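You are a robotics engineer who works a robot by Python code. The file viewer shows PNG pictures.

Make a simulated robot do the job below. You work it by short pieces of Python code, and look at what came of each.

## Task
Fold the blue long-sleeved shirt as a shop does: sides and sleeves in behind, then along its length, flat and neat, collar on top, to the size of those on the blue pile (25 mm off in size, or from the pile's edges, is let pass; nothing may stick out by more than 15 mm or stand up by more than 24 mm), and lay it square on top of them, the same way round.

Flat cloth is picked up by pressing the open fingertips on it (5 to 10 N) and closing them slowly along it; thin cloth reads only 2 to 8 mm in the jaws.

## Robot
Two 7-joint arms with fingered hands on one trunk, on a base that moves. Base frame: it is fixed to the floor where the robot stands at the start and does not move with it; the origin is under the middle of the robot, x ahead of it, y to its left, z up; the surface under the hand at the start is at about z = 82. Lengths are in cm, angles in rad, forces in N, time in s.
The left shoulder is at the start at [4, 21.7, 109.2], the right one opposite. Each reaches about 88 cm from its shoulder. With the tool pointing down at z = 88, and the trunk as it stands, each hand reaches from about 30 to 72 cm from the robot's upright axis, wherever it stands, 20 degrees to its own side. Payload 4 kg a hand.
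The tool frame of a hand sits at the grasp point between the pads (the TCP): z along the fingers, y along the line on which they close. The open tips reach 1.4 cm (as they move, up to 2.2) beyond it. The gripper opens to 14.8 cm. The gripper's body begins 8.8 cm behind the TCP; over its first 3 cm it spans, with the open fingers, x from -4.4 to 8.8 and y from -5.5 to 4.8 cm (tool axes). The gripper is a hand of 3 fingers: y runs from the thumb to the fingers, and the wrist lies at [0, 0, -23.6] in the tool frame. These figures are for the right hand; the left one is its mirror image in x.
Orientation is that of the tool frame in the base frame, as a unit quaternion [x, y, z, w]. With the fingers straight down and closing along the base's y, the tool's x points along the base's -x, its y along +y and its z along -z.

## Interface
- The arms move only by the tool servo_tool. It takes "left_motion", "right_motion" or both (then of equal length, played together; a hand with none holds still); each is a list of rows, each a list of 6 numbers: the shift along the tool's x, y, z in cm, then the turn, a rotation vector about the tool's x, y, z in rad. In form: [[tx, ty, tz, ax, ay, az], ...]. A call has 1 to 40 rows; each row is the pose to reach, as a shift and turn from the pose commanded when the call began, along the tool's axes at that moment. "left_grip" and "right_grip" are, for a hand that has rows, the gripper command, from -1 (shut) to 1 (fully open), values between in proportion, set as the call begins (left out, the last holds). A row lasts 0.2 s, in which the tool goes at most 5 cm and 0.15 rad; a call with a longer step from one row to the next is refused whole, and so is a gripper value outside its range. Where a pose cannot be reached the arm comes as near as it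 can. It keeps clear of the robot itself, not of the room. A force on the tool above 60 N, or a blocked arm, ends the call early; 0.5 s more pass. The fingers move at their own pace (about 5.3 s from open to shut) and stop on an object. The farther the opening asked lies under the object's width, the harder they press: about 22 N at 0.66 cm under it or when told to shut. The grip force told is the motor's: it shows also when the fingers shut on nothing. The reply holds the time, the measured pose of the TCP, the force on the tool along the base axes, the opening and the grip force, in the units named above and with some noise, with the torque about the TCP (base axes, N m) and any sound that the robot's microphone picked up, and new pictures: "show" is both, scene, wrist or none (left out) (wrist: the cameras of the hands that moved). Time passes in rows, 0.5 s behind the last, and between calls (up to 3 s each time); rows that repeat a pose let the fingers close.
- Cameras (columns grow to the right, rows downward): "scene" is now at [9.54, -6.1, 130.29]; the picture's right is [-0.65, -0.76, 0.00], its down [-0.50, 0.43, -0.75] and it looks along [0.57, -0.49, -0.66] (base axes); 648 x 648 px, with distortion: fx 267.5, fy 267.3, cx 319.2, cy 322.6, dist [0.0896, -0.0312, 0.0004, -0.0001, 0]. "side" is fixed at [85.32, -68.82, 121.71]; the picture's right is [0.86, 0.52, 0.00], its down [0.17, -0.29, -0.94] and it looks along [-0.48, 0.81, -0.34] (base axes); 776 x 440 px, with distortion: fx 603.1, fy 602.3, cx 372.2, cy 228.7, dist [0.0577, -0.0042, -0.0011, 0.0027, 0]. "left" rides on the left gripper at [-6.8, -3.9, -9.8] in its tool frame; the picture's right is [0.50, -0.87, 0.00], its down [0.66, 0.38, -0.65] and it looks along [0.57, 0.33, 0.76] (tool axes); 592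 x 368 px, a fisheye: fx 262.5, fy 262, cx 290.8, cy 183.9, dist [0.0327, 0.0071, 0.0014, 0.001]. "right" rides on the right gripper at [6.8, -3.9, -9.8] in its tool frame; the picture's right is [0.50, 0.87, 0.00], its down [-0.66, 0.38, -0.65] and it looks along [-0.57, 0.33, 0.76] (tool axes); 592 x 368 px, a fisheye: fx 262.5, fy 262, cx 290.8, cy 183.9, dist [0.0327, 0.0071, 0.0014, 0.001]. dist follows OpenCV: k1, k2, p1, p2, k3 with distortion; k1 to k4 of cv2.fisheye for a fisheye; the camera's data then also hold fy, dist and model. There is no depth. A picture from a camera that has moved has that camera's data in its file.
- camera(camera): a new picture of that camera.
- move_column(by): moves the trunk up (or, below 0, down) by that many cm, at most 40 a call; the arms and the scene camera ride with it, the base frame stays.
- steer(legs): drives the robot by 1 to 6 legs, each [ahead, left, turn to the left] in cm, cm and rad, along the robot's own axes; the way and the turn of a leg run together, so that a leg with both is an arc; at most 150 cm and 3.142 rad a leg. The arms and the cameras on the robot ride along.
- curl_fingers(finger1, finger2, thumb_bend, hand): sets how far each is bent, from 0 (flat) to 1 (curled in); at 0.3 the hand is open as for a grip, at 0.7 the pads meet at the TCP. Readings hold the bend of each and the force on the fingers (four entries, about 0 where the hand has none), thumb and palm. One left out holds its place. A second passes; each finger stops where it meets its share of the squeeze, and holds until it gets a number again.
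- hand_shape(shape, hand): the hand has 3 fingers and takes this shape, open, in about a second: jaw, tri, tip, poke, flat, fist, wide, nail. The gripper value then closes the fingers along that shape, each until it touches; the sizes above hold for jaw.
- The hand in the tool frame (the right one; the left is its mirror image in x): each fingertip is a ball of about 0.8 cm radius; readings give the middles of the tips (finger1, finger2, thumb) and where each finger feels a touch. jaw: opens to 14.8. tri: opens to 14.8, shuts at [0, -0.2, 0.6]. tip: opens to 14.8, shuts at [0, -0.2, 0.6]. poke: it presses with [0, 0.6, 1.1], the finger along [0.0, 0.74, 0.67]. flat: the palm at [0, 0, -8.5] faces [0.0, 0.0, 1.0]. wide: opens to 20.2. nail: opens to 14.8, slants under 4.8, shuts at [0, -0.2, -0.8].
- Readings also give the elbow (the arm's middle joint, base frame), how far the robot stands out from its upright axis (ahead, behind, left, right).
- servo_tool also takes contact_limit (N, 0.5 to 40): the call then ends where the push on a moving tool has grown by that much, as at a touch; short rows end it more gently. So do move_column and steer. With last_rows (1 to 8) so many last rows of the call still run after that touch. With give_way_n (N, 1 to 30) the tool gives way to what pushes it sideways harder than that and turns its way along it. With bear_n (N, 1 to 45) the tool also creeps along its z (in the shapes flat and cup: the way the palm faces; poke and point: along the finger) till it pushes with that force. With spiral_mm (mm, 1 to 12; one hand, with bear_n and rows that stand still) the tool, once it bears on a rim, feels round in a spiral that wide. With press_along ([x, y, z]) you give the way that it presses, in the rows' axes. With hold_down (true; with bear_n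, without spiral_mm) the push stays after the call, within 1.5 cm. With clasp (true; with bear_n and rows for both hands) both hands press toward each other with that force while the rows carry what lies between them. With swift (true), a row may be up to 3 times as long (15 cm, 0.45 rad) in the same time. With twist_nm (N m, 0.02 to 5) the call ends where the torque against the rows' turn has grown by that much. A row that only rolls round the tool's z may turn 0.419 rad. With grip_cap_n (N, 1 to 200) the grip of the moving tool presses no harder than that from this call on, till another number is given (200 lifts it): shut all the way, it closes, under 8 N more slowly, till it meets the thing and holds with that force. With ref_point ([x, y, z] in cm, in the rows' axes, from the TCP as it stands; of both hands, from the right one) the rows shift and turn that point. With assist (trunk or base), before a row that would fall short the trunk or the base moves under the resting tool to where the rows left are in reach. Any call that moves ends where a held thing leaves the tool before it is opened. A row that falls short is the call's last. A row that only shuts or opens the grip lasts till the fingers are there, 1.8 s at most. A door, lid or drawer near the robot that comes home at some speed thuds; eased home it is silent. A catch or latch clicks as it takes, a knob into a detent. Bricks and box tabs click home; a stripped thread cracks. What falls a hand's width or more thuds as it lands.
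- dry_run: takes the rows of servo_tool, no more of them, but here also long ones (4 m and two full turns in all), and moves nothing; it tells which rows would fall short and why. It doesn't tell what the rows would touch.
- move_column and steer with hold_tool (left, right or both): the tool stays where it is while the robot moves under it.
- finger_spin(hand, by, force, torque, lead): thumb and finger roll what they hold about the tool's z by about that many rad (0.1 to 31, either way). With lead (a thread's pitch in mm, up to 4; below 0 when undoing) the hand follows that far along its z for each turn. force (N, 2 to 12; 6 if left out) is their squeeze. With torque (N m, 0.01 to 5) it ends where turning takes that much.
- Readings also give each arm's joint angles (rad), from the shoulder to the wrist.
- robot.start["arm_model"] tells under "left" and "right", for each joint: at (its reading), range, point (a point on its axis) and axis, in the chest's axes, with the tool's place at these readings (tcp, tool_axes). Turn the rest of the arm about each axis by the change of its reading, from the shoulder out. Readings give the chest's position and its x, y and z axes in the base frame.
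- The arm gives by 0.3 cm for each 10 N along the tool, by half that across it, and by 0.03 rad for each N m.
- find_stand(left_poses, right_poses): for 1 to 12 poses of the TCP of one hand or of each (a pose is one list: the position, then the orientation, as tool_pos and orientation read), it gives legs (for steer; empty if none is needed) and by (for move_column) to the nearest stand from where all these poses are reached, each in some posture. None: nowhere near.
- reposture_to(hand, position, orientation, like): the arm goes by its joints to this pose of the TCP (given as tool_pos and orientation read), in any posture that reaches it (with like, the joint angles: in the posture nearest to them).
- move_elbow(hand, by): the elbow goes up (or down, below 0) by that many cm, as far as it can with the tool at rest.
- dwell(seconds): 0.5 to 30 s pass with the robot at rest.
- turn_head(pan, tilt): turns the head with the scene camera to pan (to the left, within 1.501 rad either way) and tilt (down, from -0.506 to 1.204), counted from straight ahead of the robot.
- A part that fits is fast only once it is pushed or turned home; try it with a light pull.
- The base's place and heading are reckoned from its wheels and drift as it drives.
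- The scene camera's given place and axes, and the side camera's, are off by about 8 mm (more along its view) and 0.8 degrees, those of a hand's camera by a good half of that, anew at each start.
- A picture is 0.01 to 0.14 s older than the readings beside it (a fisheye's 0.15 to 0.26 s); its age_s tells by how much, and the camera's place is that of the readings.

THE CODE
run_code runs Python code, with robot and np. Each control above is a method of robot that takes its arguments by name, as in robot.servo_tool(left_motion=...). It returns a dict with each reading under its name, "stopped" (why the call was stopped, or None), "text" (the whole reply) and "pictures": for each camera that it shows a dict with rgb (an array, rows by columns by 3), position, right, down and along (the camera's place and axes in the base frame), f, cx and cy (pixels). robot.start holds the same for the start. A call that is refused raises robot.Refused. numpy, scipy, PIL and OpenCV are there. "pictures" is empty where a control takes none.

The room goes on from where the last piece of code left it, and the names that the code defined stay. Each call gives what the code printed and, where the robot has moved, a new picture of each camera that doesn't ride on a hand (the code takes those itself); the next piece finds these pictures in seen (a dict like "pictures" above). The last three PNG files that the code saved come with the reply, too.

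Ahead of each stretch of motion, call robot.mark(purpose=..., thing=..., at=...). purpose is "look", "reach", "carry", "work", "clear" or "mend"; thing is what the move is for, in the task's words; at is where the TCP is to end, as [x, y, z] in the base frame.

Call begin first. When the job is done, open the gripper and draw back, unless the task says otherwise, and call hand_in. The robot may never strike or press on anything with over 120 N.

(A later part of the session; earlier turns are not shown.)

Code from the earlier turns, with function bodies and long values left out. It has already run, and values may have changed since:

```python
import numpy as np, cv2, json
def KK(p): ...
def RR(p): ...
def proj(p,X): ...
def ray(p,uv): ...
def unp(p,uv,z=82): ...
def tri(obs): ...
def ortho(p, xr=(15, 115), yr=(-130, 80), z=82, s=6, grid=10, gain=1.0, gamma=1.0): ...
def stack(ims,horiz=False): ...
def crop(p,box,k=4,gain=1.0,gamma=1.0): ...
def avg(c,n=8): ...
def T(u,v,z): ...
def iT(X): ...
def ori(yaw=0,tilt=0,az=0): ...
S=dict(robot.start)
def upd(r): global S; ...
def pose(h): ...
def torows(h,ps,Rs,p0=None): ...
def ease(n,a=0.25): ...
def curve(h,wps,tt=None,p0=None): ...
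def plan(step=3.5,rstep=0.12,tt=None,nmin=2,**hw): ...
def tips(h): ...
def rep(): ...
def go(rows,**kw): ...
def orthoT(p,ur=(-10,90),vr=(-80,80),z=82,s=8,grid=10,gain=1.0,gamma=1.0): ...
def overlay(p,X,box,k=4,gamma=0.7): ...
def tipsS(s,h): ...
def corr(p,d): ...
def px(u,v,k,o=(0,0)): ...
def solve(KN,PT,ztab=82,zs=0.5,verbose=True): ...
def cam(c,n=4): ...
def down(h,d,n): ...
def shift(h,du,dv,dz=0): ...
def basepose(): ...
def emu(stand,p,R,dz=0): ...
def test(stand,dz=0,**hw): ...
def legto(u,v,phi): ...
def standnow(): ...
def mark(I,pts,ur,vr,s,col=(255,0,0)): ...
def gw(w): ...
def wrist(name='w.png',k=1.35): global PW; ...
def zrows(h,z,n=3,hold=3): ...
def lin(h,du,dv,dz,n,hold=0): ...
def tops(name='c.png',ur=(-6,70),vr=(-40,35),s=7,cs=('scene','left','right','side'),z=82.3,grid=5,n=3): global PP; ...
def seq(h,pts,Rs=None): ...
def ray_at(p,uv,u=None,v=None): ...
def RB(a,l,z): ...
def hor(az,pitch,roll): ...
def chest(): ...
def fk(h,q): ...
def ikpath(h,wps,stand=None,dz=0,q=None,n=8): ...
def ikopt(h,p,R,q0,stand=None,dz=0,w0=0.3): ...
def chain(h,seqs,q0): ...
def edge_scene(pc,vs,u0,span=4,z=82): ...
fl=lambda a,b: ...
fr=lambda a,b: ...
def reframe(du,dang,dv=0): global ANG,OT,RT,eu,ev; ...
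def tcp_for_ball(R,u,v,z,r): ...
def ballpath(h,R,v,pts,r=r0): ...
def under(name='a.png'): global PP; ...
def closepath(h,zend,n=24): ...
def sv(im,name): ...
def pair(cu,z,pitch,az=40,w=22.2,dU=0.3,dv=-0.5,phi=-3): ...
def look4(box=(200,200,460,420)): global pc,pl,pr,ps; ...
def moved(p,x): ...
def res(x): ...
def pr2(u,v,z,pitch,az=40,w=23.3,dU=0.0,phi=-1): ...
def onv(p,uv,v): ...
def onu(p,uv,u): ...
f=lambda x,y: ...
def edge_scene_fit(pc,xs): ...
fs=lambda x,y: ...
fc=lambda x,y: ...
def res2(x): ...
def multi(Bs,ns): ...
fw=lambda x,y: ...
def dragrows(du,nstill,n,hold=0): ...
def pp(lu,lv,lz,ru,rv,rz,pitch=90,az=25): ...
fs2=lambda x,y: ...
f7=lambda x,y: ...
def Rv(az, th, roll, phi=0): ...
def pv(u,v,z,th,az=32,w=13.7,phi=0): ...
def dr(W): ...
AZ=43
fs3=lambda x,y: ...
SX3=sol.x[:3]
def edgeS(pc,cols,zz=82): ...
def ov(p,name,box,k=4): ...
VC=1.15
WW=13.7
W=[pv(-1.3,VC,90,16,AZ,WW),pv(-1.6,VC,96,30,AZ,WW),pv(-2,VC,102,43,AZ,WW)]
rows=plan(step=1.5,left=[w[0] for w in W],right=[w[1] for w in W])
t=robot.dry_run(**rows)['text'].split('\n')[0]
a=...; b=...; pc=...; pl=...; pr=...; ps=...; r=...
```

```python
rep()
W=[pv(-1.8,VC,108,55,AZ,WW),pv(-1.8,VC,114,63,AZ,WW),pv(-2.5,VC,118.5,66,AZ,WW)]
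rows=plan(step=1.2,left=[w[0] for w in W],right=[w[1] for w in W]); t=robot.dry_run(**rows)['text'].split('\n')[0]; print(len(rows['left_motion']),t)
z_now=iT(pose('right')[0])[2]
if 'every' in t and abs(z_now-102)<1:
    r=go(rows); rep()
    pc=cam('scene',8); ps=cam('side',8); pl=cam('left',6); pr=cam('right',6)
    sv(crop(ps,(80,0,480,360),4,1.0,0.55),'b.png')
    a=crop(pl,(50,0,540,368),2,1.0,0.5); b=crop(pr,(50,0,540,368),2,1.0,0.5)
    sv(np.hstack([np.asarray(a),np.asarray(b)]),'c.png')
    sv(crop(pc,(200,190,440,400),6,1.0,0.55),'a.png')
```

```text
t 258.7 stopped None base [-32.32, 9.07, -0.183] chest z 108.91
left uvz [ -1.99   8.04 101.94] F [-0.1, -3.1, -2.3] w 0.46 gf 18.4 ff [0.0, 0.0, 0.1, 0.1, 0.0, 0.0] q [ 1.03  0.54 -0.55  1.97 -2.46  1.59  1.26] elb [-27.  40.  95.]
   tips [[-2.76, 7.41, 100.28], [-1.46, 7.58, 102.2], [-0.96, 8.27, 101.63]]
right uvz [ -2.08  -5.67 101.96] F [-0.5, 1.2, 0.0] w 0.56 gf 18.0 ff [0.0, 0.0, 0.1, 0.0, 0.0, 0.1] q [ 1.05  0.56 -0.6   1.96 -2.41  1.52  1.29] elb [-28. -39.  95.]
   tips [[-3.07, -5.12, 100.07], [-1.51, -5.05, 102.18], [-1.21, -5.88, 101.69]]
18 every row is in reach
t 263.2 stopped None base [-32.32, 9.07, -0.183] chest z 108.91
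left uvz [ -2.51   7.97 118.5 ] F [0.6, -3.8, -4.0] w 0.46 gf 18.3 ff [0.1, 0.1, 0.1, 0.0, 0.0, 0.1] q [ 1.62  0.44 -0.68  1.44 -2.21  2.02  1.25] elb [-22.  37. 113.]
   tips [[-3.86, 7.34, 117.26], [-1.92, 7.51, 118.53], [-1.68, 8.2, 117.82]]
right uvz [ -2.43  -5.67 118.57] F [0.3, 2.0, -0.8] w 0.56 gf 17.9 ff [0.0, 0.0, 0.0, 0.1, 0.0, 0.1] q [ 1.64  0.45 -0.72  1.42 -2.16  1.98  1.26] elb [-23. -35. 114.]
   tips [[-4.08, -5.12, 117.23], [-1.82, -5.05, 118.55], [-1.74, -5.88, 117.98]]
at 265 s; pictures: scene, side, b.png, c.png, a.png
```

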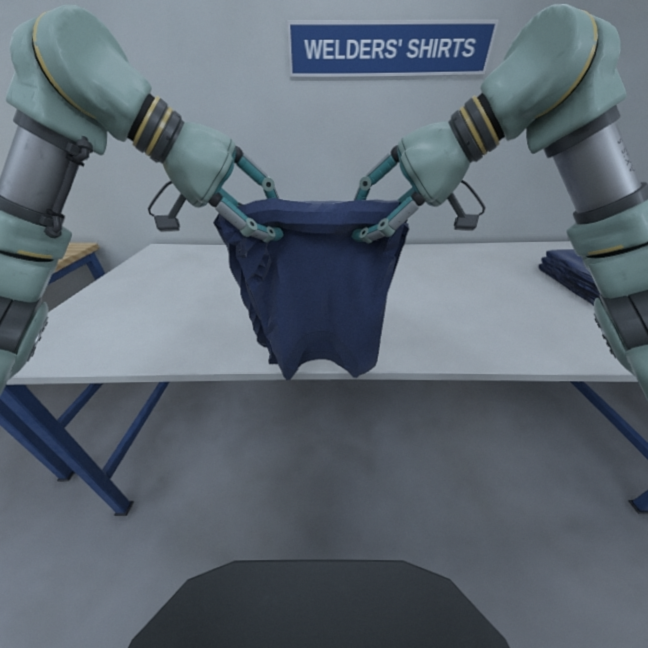

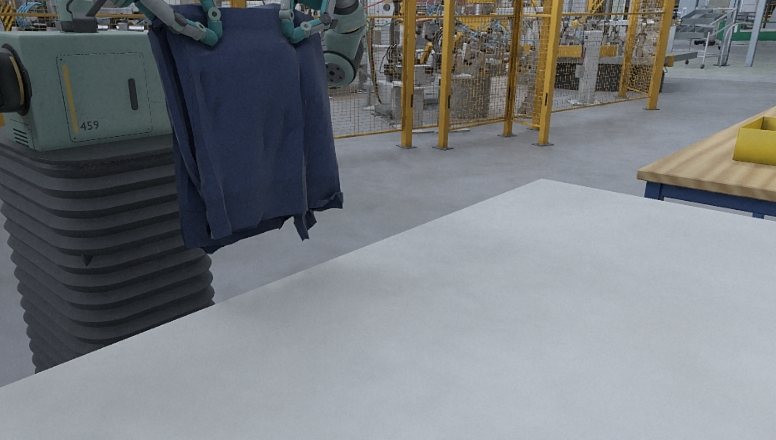

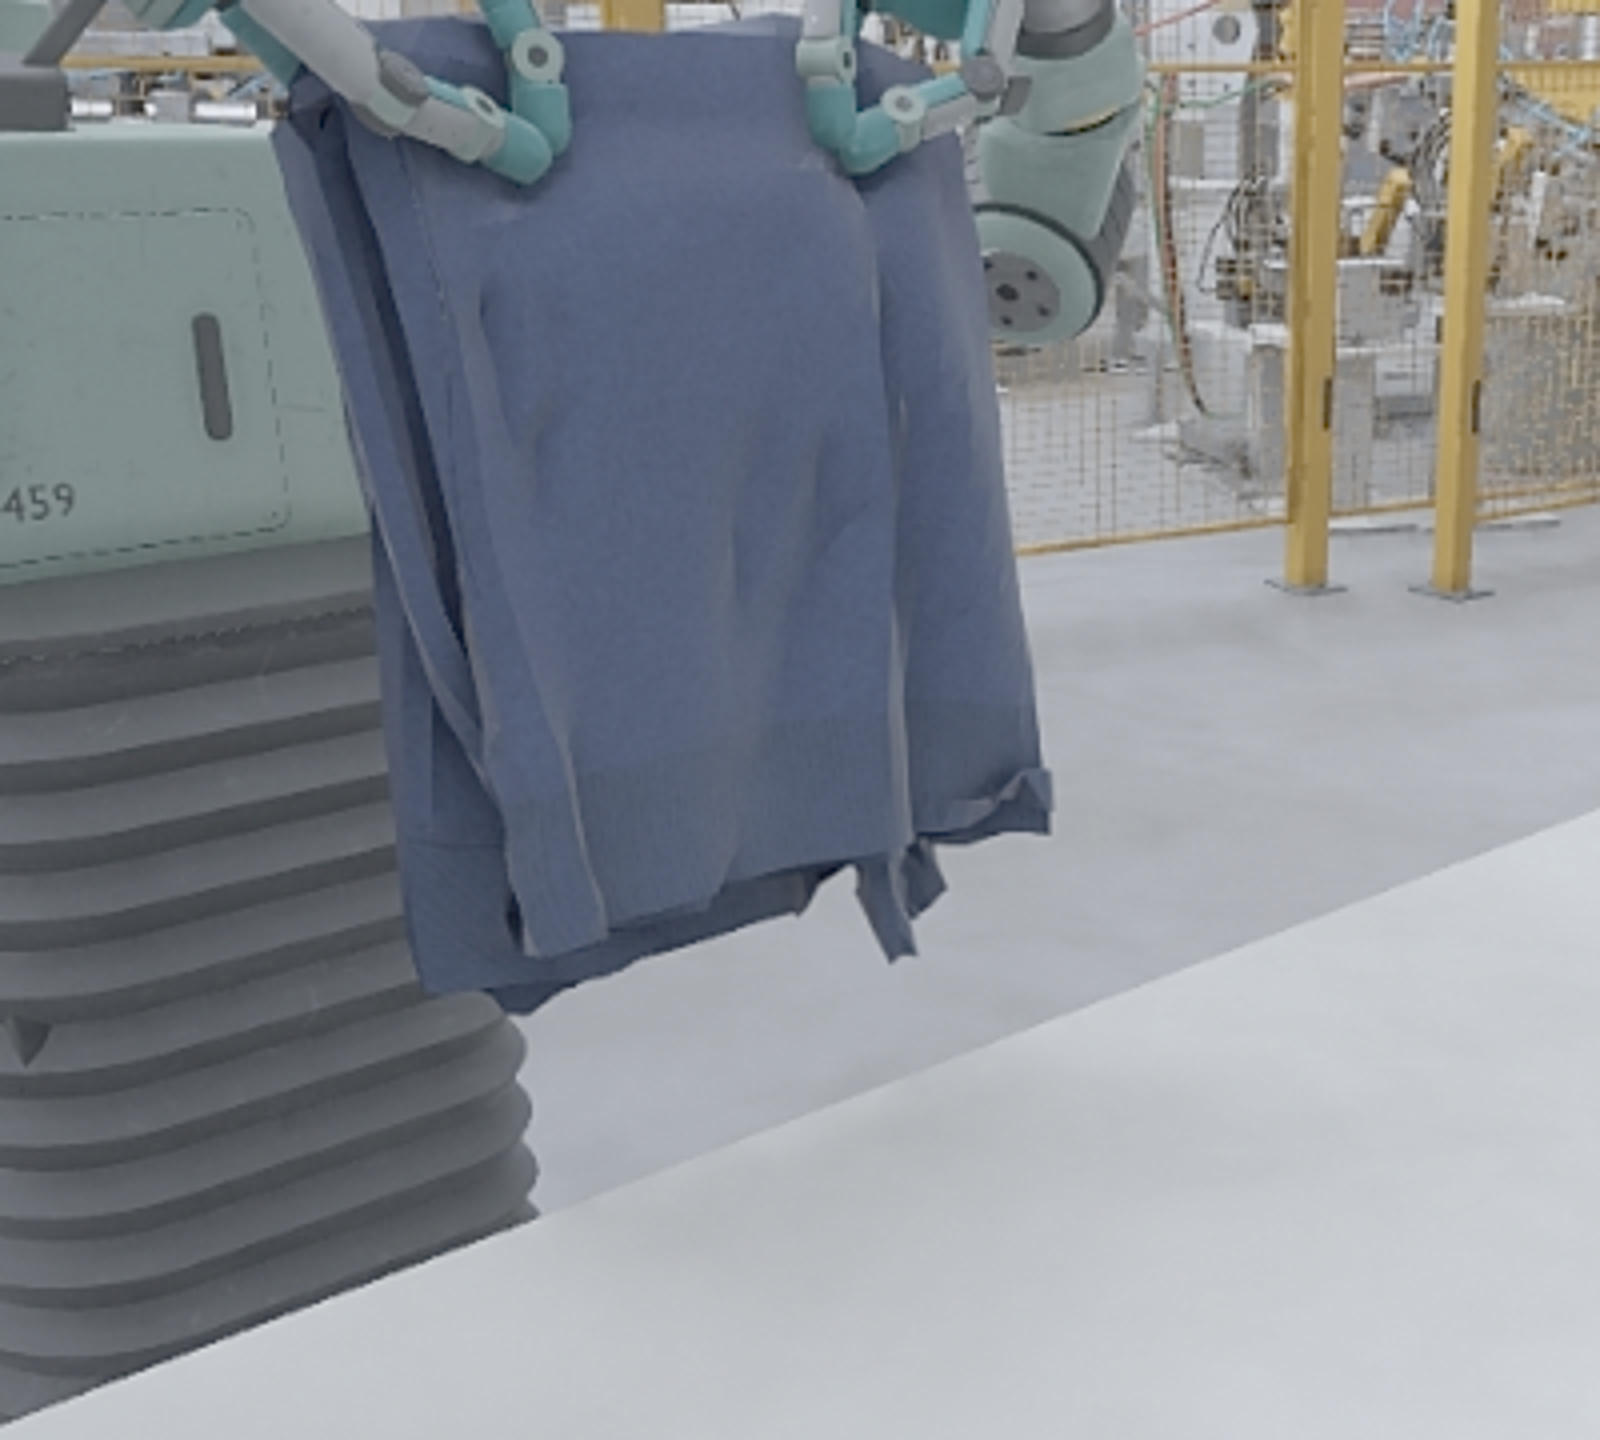

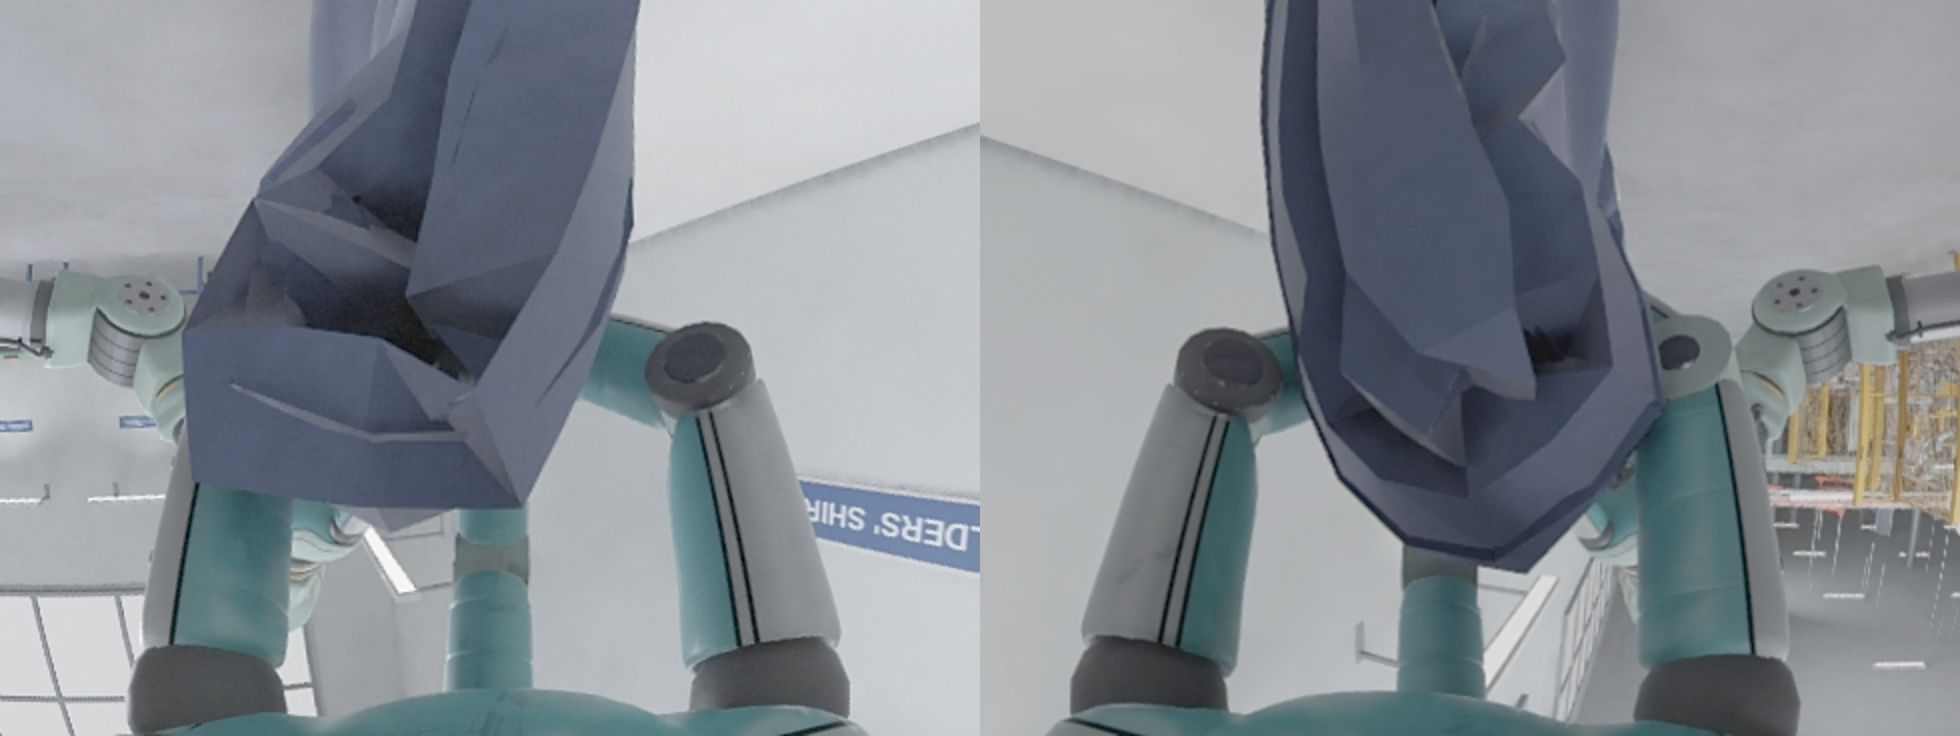

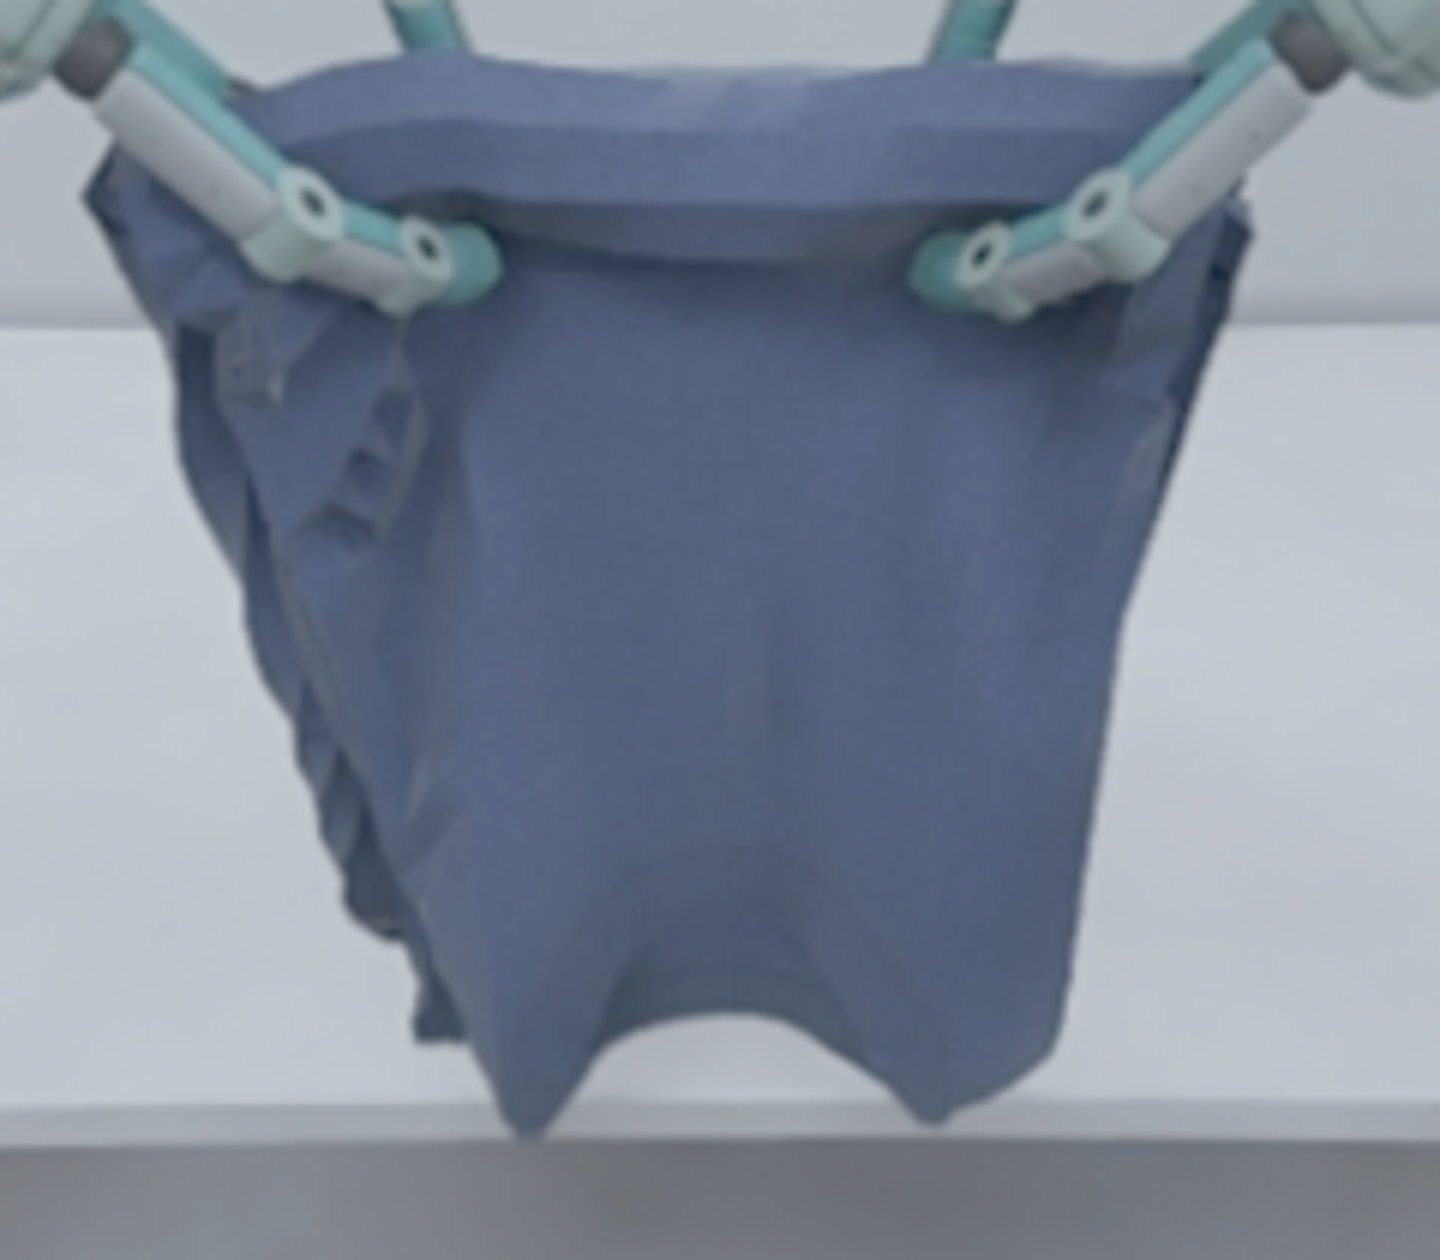

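```python
rep(); print(standnow())
pc=cam('scene',8); ps=cam('side',8); q=moved(ps,SX3)
gc=lambda x,y:(200+x/6,190+y/6); gs=lambda x,y:(80+x/4,y/4)
for n,a,b in [('R tip',(932,1125),(525,1012)),('R corner',(1055,1050),(425,992)),('L tip',(525,1140),(800,915)),('hem L corner',(345,900),(1050,832)),('cuff?',(415,1040),(945,888)),('cuff2',(415,1040),(900,960))]:
    t=tri([(pc,gc(*a)),(q,gs(*b))]); print(n,np.round(iT(t[0]),1),t[1])
for n,b,v in [('hem R corner',(530,955),-8),('cuff',(900,960),5)]:
    print(n,onv(q,gs(*b),v))
sv(crop(pc,(220,290,400,400),8,1.0,0.5),'a.png')
sv(crop(ps,(170,170,360,270),8,1.0,0.5),'b.png')
sv(crop(pc,(520,230,648,330),10,1.0,0.5),'c.png')
```

```text
t 263.2 stopped None base [-32.32, 9.07, -0.183] chest z 108.91
left uvz [ -2.51   7.97 118.5 ] F [0.6, -3.8, -4.0] w 0.46 gf 18.3 ff [0.1, 0.1, 0.1, 0.0, 0.0, 0.1] q [ 1.62  0.44 -0.68  1.44 -2.21  2.02  1.25] elb [-22.  37. 113.]
   tips [[-3.86, 7.34, 117.26], [-1.92, 7.51, 118.53], [-1.68, 8.2, 117.82]]
right uvz [ -2.43  -5.67 118.57] F [0.3, 2.0, -0.8] w 0.56 gf 17.9 ff [0.0, 0.0, 0.0, 0.1, 0.0, 0.1] q [ 1.64  0.45 -0.72  1.42 -2.16  1.98  1.26] elb [-23. -35. 114.]
   tips [[-4.08, -5.12, 117.23], [-1.82, -5.05, 118.55], [-1.74, -5.88, 117.98]]
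[-60.31   1.25  -0.29]
R tip [-5.5 -6.8 86.8] [array([-0.4, -0.2]), array([-0.6,  0.2])]
R corner [ -4.3 -11.3  89.3] [array([0.2, 0.1]), array([ 0.3, -0.1])]
L tip [-6.4  7.5 86.9] [array([0.8, 0.7]), array([ 1.1, -0.7])]
hem L corner [ 1.7 14.6 91. ] [array([1.7, 1.7]), array([ 2.3, -2.3])]
cuff? [-2.4 11.9 87.9] [array([0.5, 0.5]), array([ 0.7, -0.5])]
cuff2 [-2.1 10.9 86.2] [array([6.1, 5.3]), array([ 8.5, -6.9])]
hem R corner [-2.6 -8.  90.2]
cuff [ 2.5  5.  87.8]
at 265 s; pictures: a.png, b.png, c.png
```

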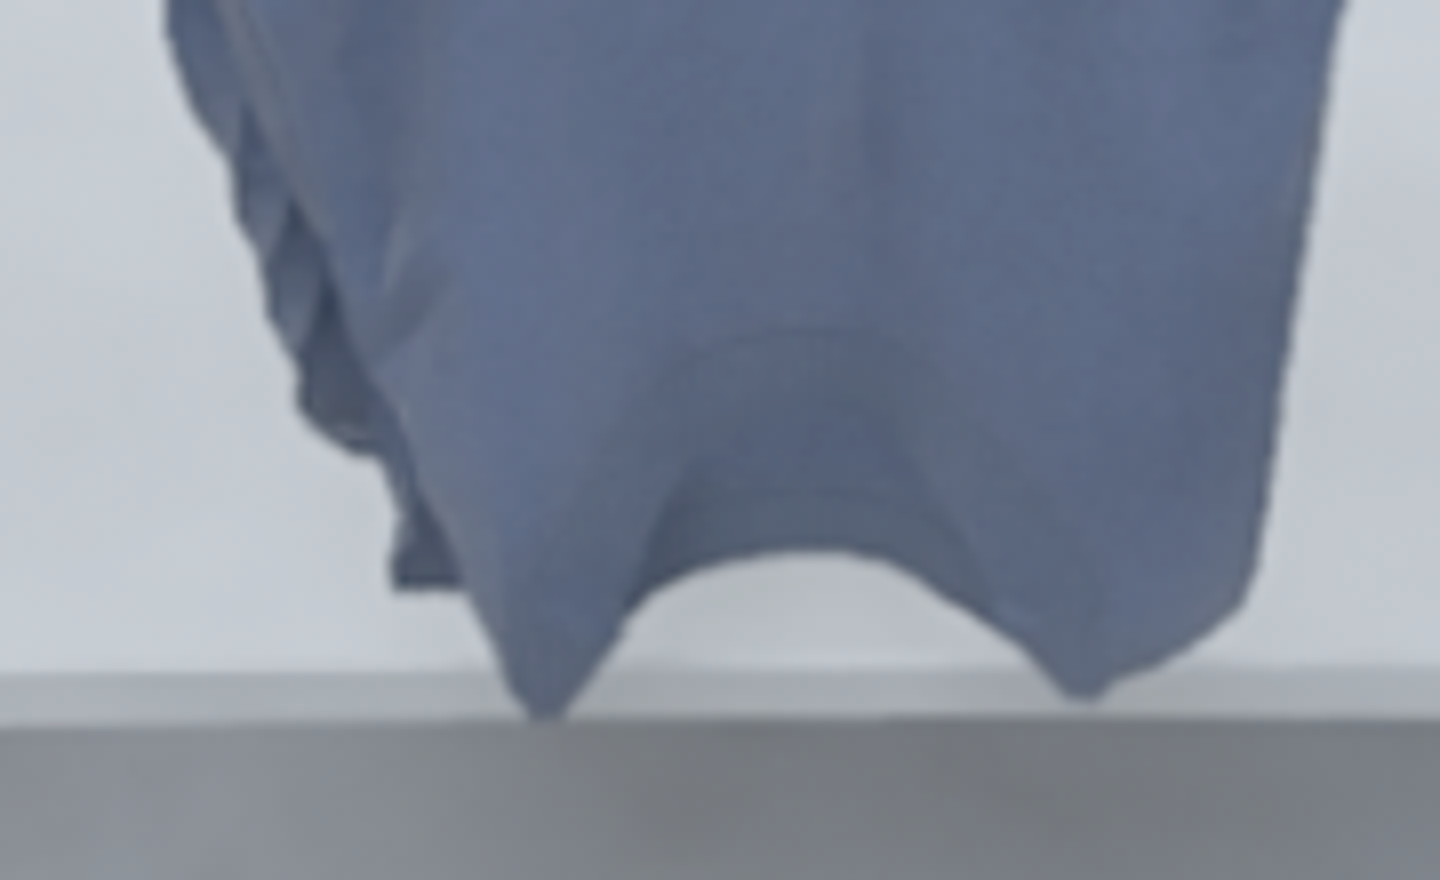

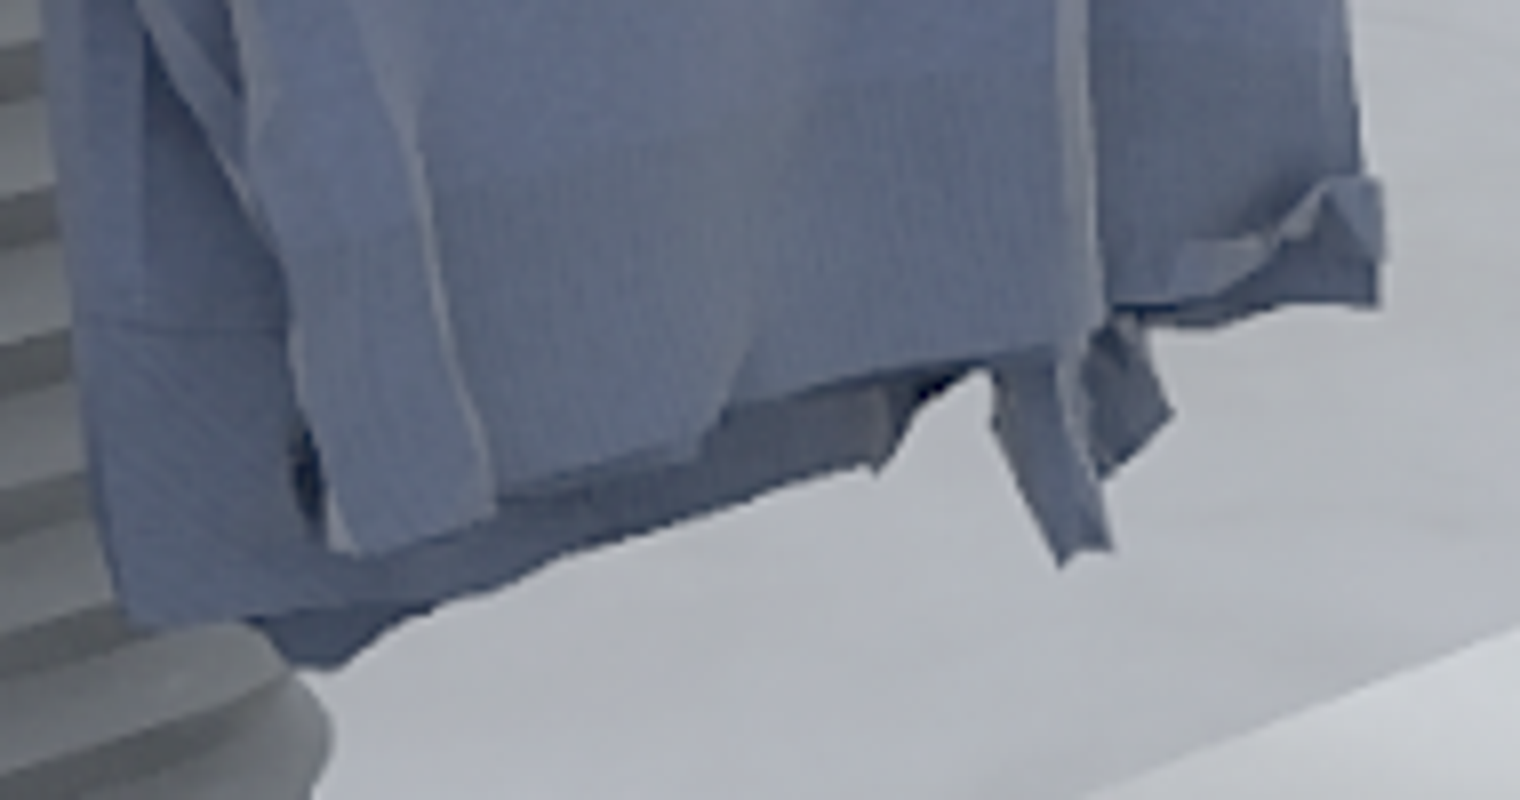

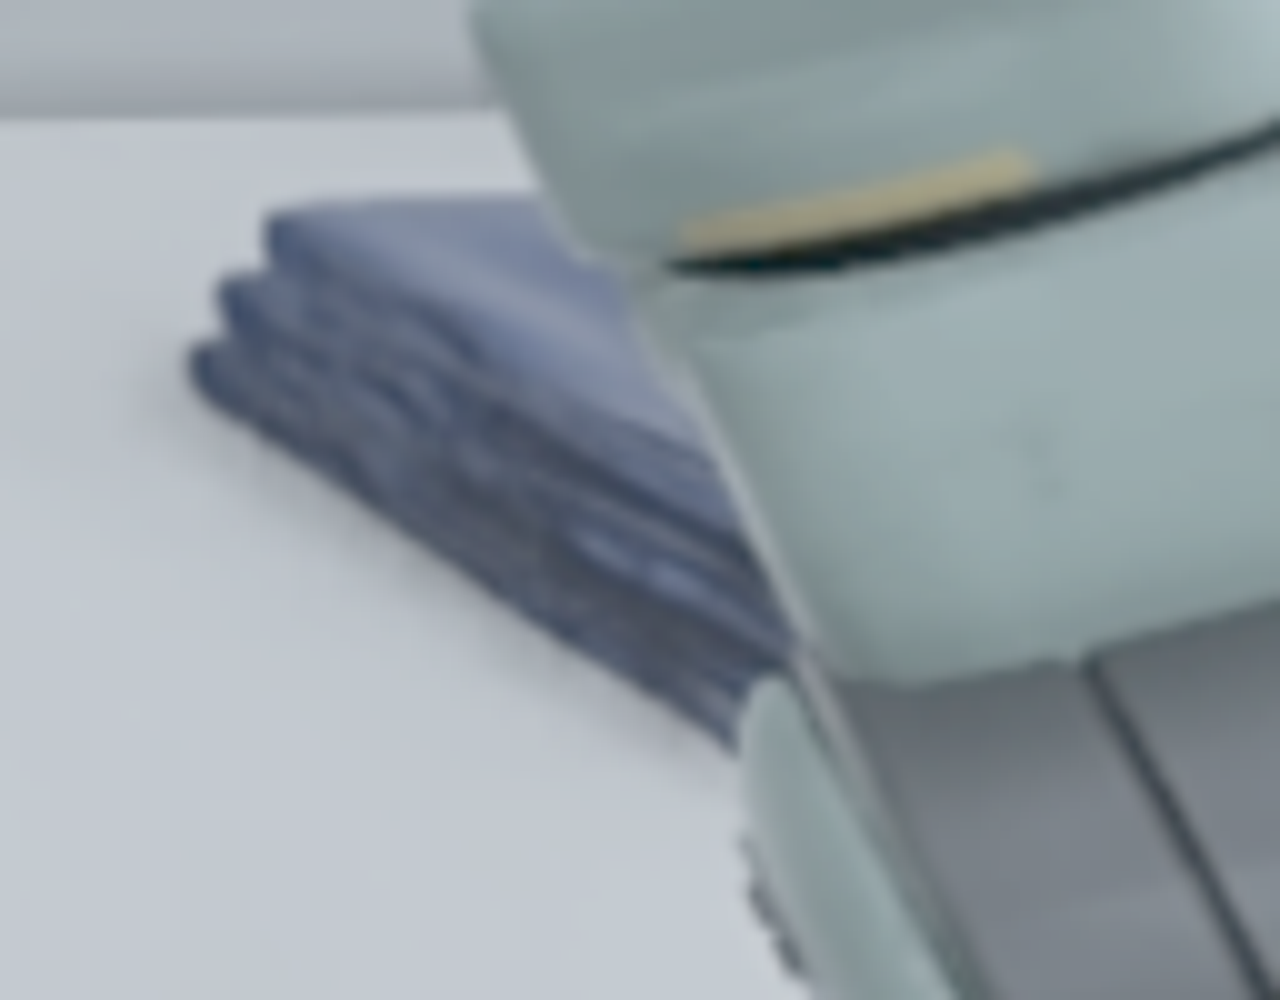

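```python
robot.mark(purpose='carry',thing='folded blue shirt to the blue pile',at=[float(x) for x in T(20,-110,118.5)])
upd(robot.steer(legs=[legto(-47,-54,0)])); rep(); print(standnow())
pc=cam('scene',16)
sv(crop(pc,(390,230,600,370),7,1.0,0.55),'a.png')
print(edgeS(pc,[-125,-110,-95,-80,-30,-15,0,10],79.5))
```

```text
t 268.6 stopped None base [-28.54, -48.25, -0.173] chest z 108.92
left uvz [ 11.27 -47.29 118.52] F [0.7, -4.0, -3.2] w 0.46 gf 18.2 ff [0.0, 0.0, 0.0, 0.0, 0.0, 0.1] q [ 1.62  0.44 -0.68  1.44 -2.21  2.02  1.25] elb [ -9. -18. 113.]
   tips [[9.92, -47.94, 117.28], [11.86, -47.75, 118.54], [12.09, -47.05, 117.84]]
right uvz [ 11.5  -60.95 118.54] F [-0.4, 1.3, -0.8] w 0.56 gf 18.2 ff [0.0, 0.0, 0.0, 0.0, 0.0, 0.0] q [ 1.64  0.45 -0.72  1.43 -2.16  1.98  1.26] elb [ -9. -90. 114.]
   tips [[9.84, -60.41, 117.2], [12.1, -60.32, 118.52], [12.19, -61.15, 117.95]]
[-46.44 -54.5    0.29]
code95:11: RuntimeWarning: Mean of empty slice.
  col=g[y-4:y+4,x-3:x+4].mean(1); d=-np.diff(col); i=int(np.argmax(d)); lo=max(i-1,0); w=np.clip(d[lo:i+2],0,None)
numpy/_core/_methods.py:136: RuntimeWarning: invalid value encountered in divide
  ret = um.true_divide(
[[nan, nan], [0.84, -110.27], [0.92, -95.23], [0.91, -80.13], [0.91, -29.94], [0.95, -14.79], [0.9, 0.33], [0.18, 9.79]]
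at 271 s; pictures: scene, side, a.png
```

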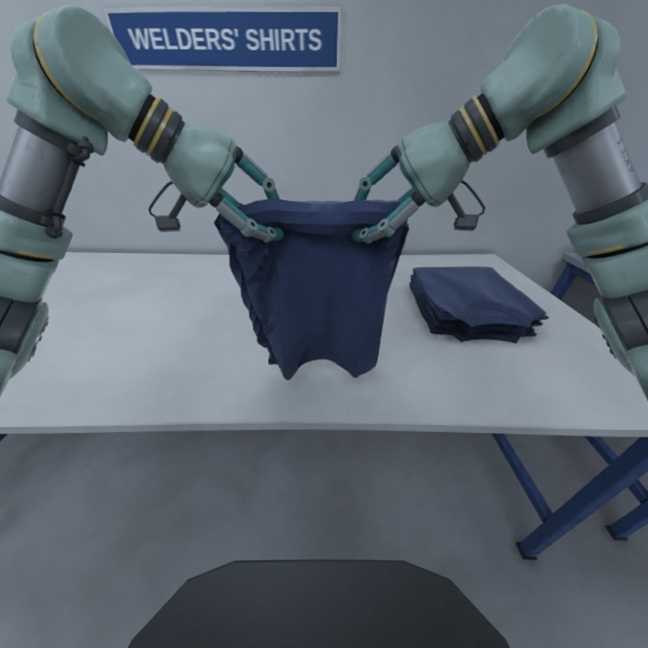

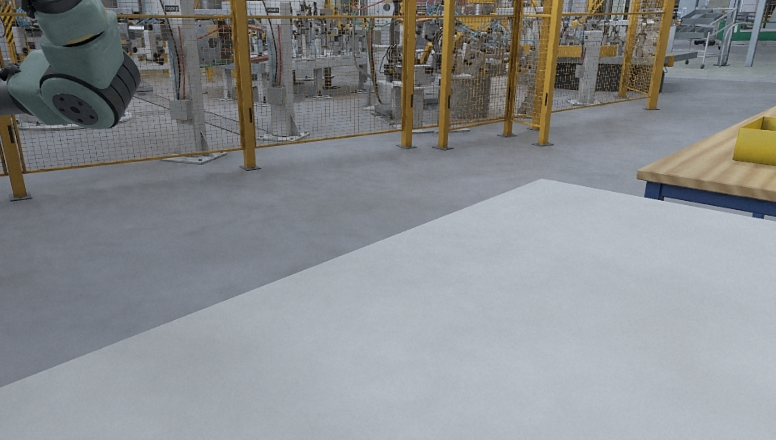

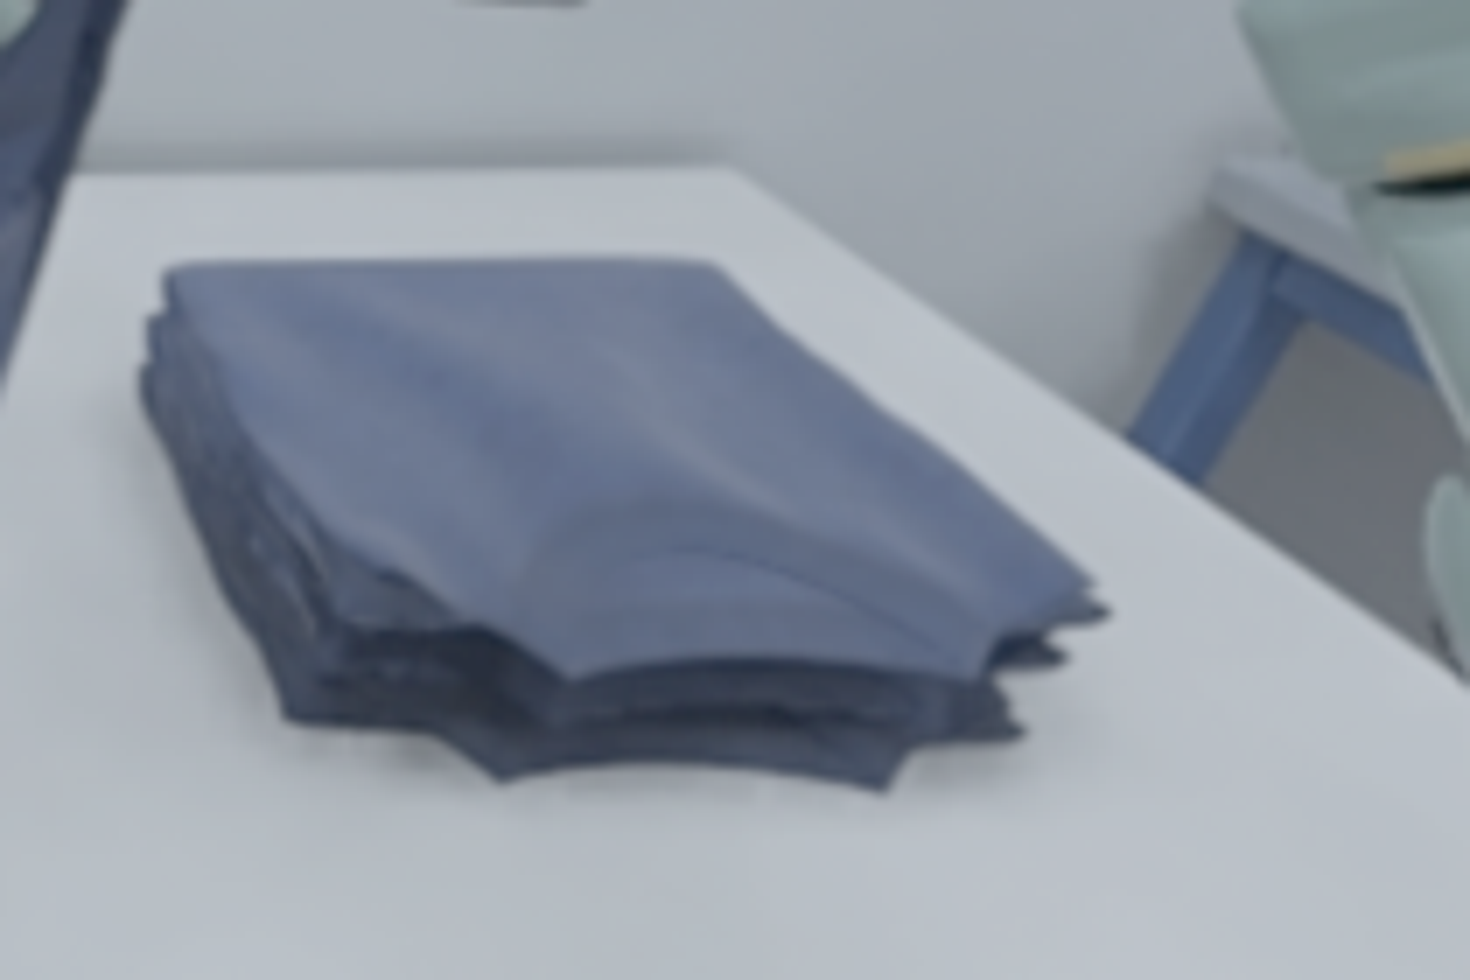

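```python
PC1=pc; ST1=standnow()
pl=cam('left',6); pr=cam('right',6)
a=crop(pl,(0,0,592,368),2,1.0,0.6); b=crop(pr,(0,0,592,368),2,1.0,0.6)
sv(np.vstack([np.asarray(a),np.asarray(b)]),'c.png')
p0=robot.start['pictures']['scene']; print(p0.keys())
sv(crop(p0,(0,0,648,648),2,1.0,0.7),'b.png')
olds={k:v for k,v in globals().items() if isinstance(v,dict) and 'rgb' in v and 'position' in v}
for k,v in olds.items(): print(k,np.asarray(v['rgb']).shape,np.round(v['position'],1),np.round(v['along'],2))
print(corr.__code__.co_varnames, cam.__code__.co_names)
```

```text
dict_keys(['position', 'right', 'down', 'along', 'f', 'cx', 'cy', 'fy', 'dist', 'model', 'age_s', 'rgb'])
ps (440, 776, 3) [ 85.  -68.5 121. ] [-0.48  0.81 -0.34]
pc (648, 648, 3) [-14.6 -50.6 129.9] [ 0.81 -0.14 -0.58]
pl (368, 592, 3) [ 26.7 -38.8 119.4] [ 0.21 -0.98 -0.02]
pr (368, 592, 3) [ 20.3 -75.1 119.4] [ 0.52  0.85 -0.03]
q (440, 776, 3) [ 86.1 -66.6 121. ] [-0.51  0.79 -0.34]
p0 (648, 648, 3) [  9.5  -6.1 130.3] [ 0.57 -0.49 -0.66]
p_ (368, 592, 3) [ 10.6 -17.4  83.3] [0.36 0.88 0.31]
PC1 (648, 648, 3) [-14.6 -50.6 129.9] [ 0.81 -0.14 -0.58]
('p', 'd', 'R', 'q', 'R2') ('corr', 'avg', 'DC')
at 271 s; pictures: c.png, b.png
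```

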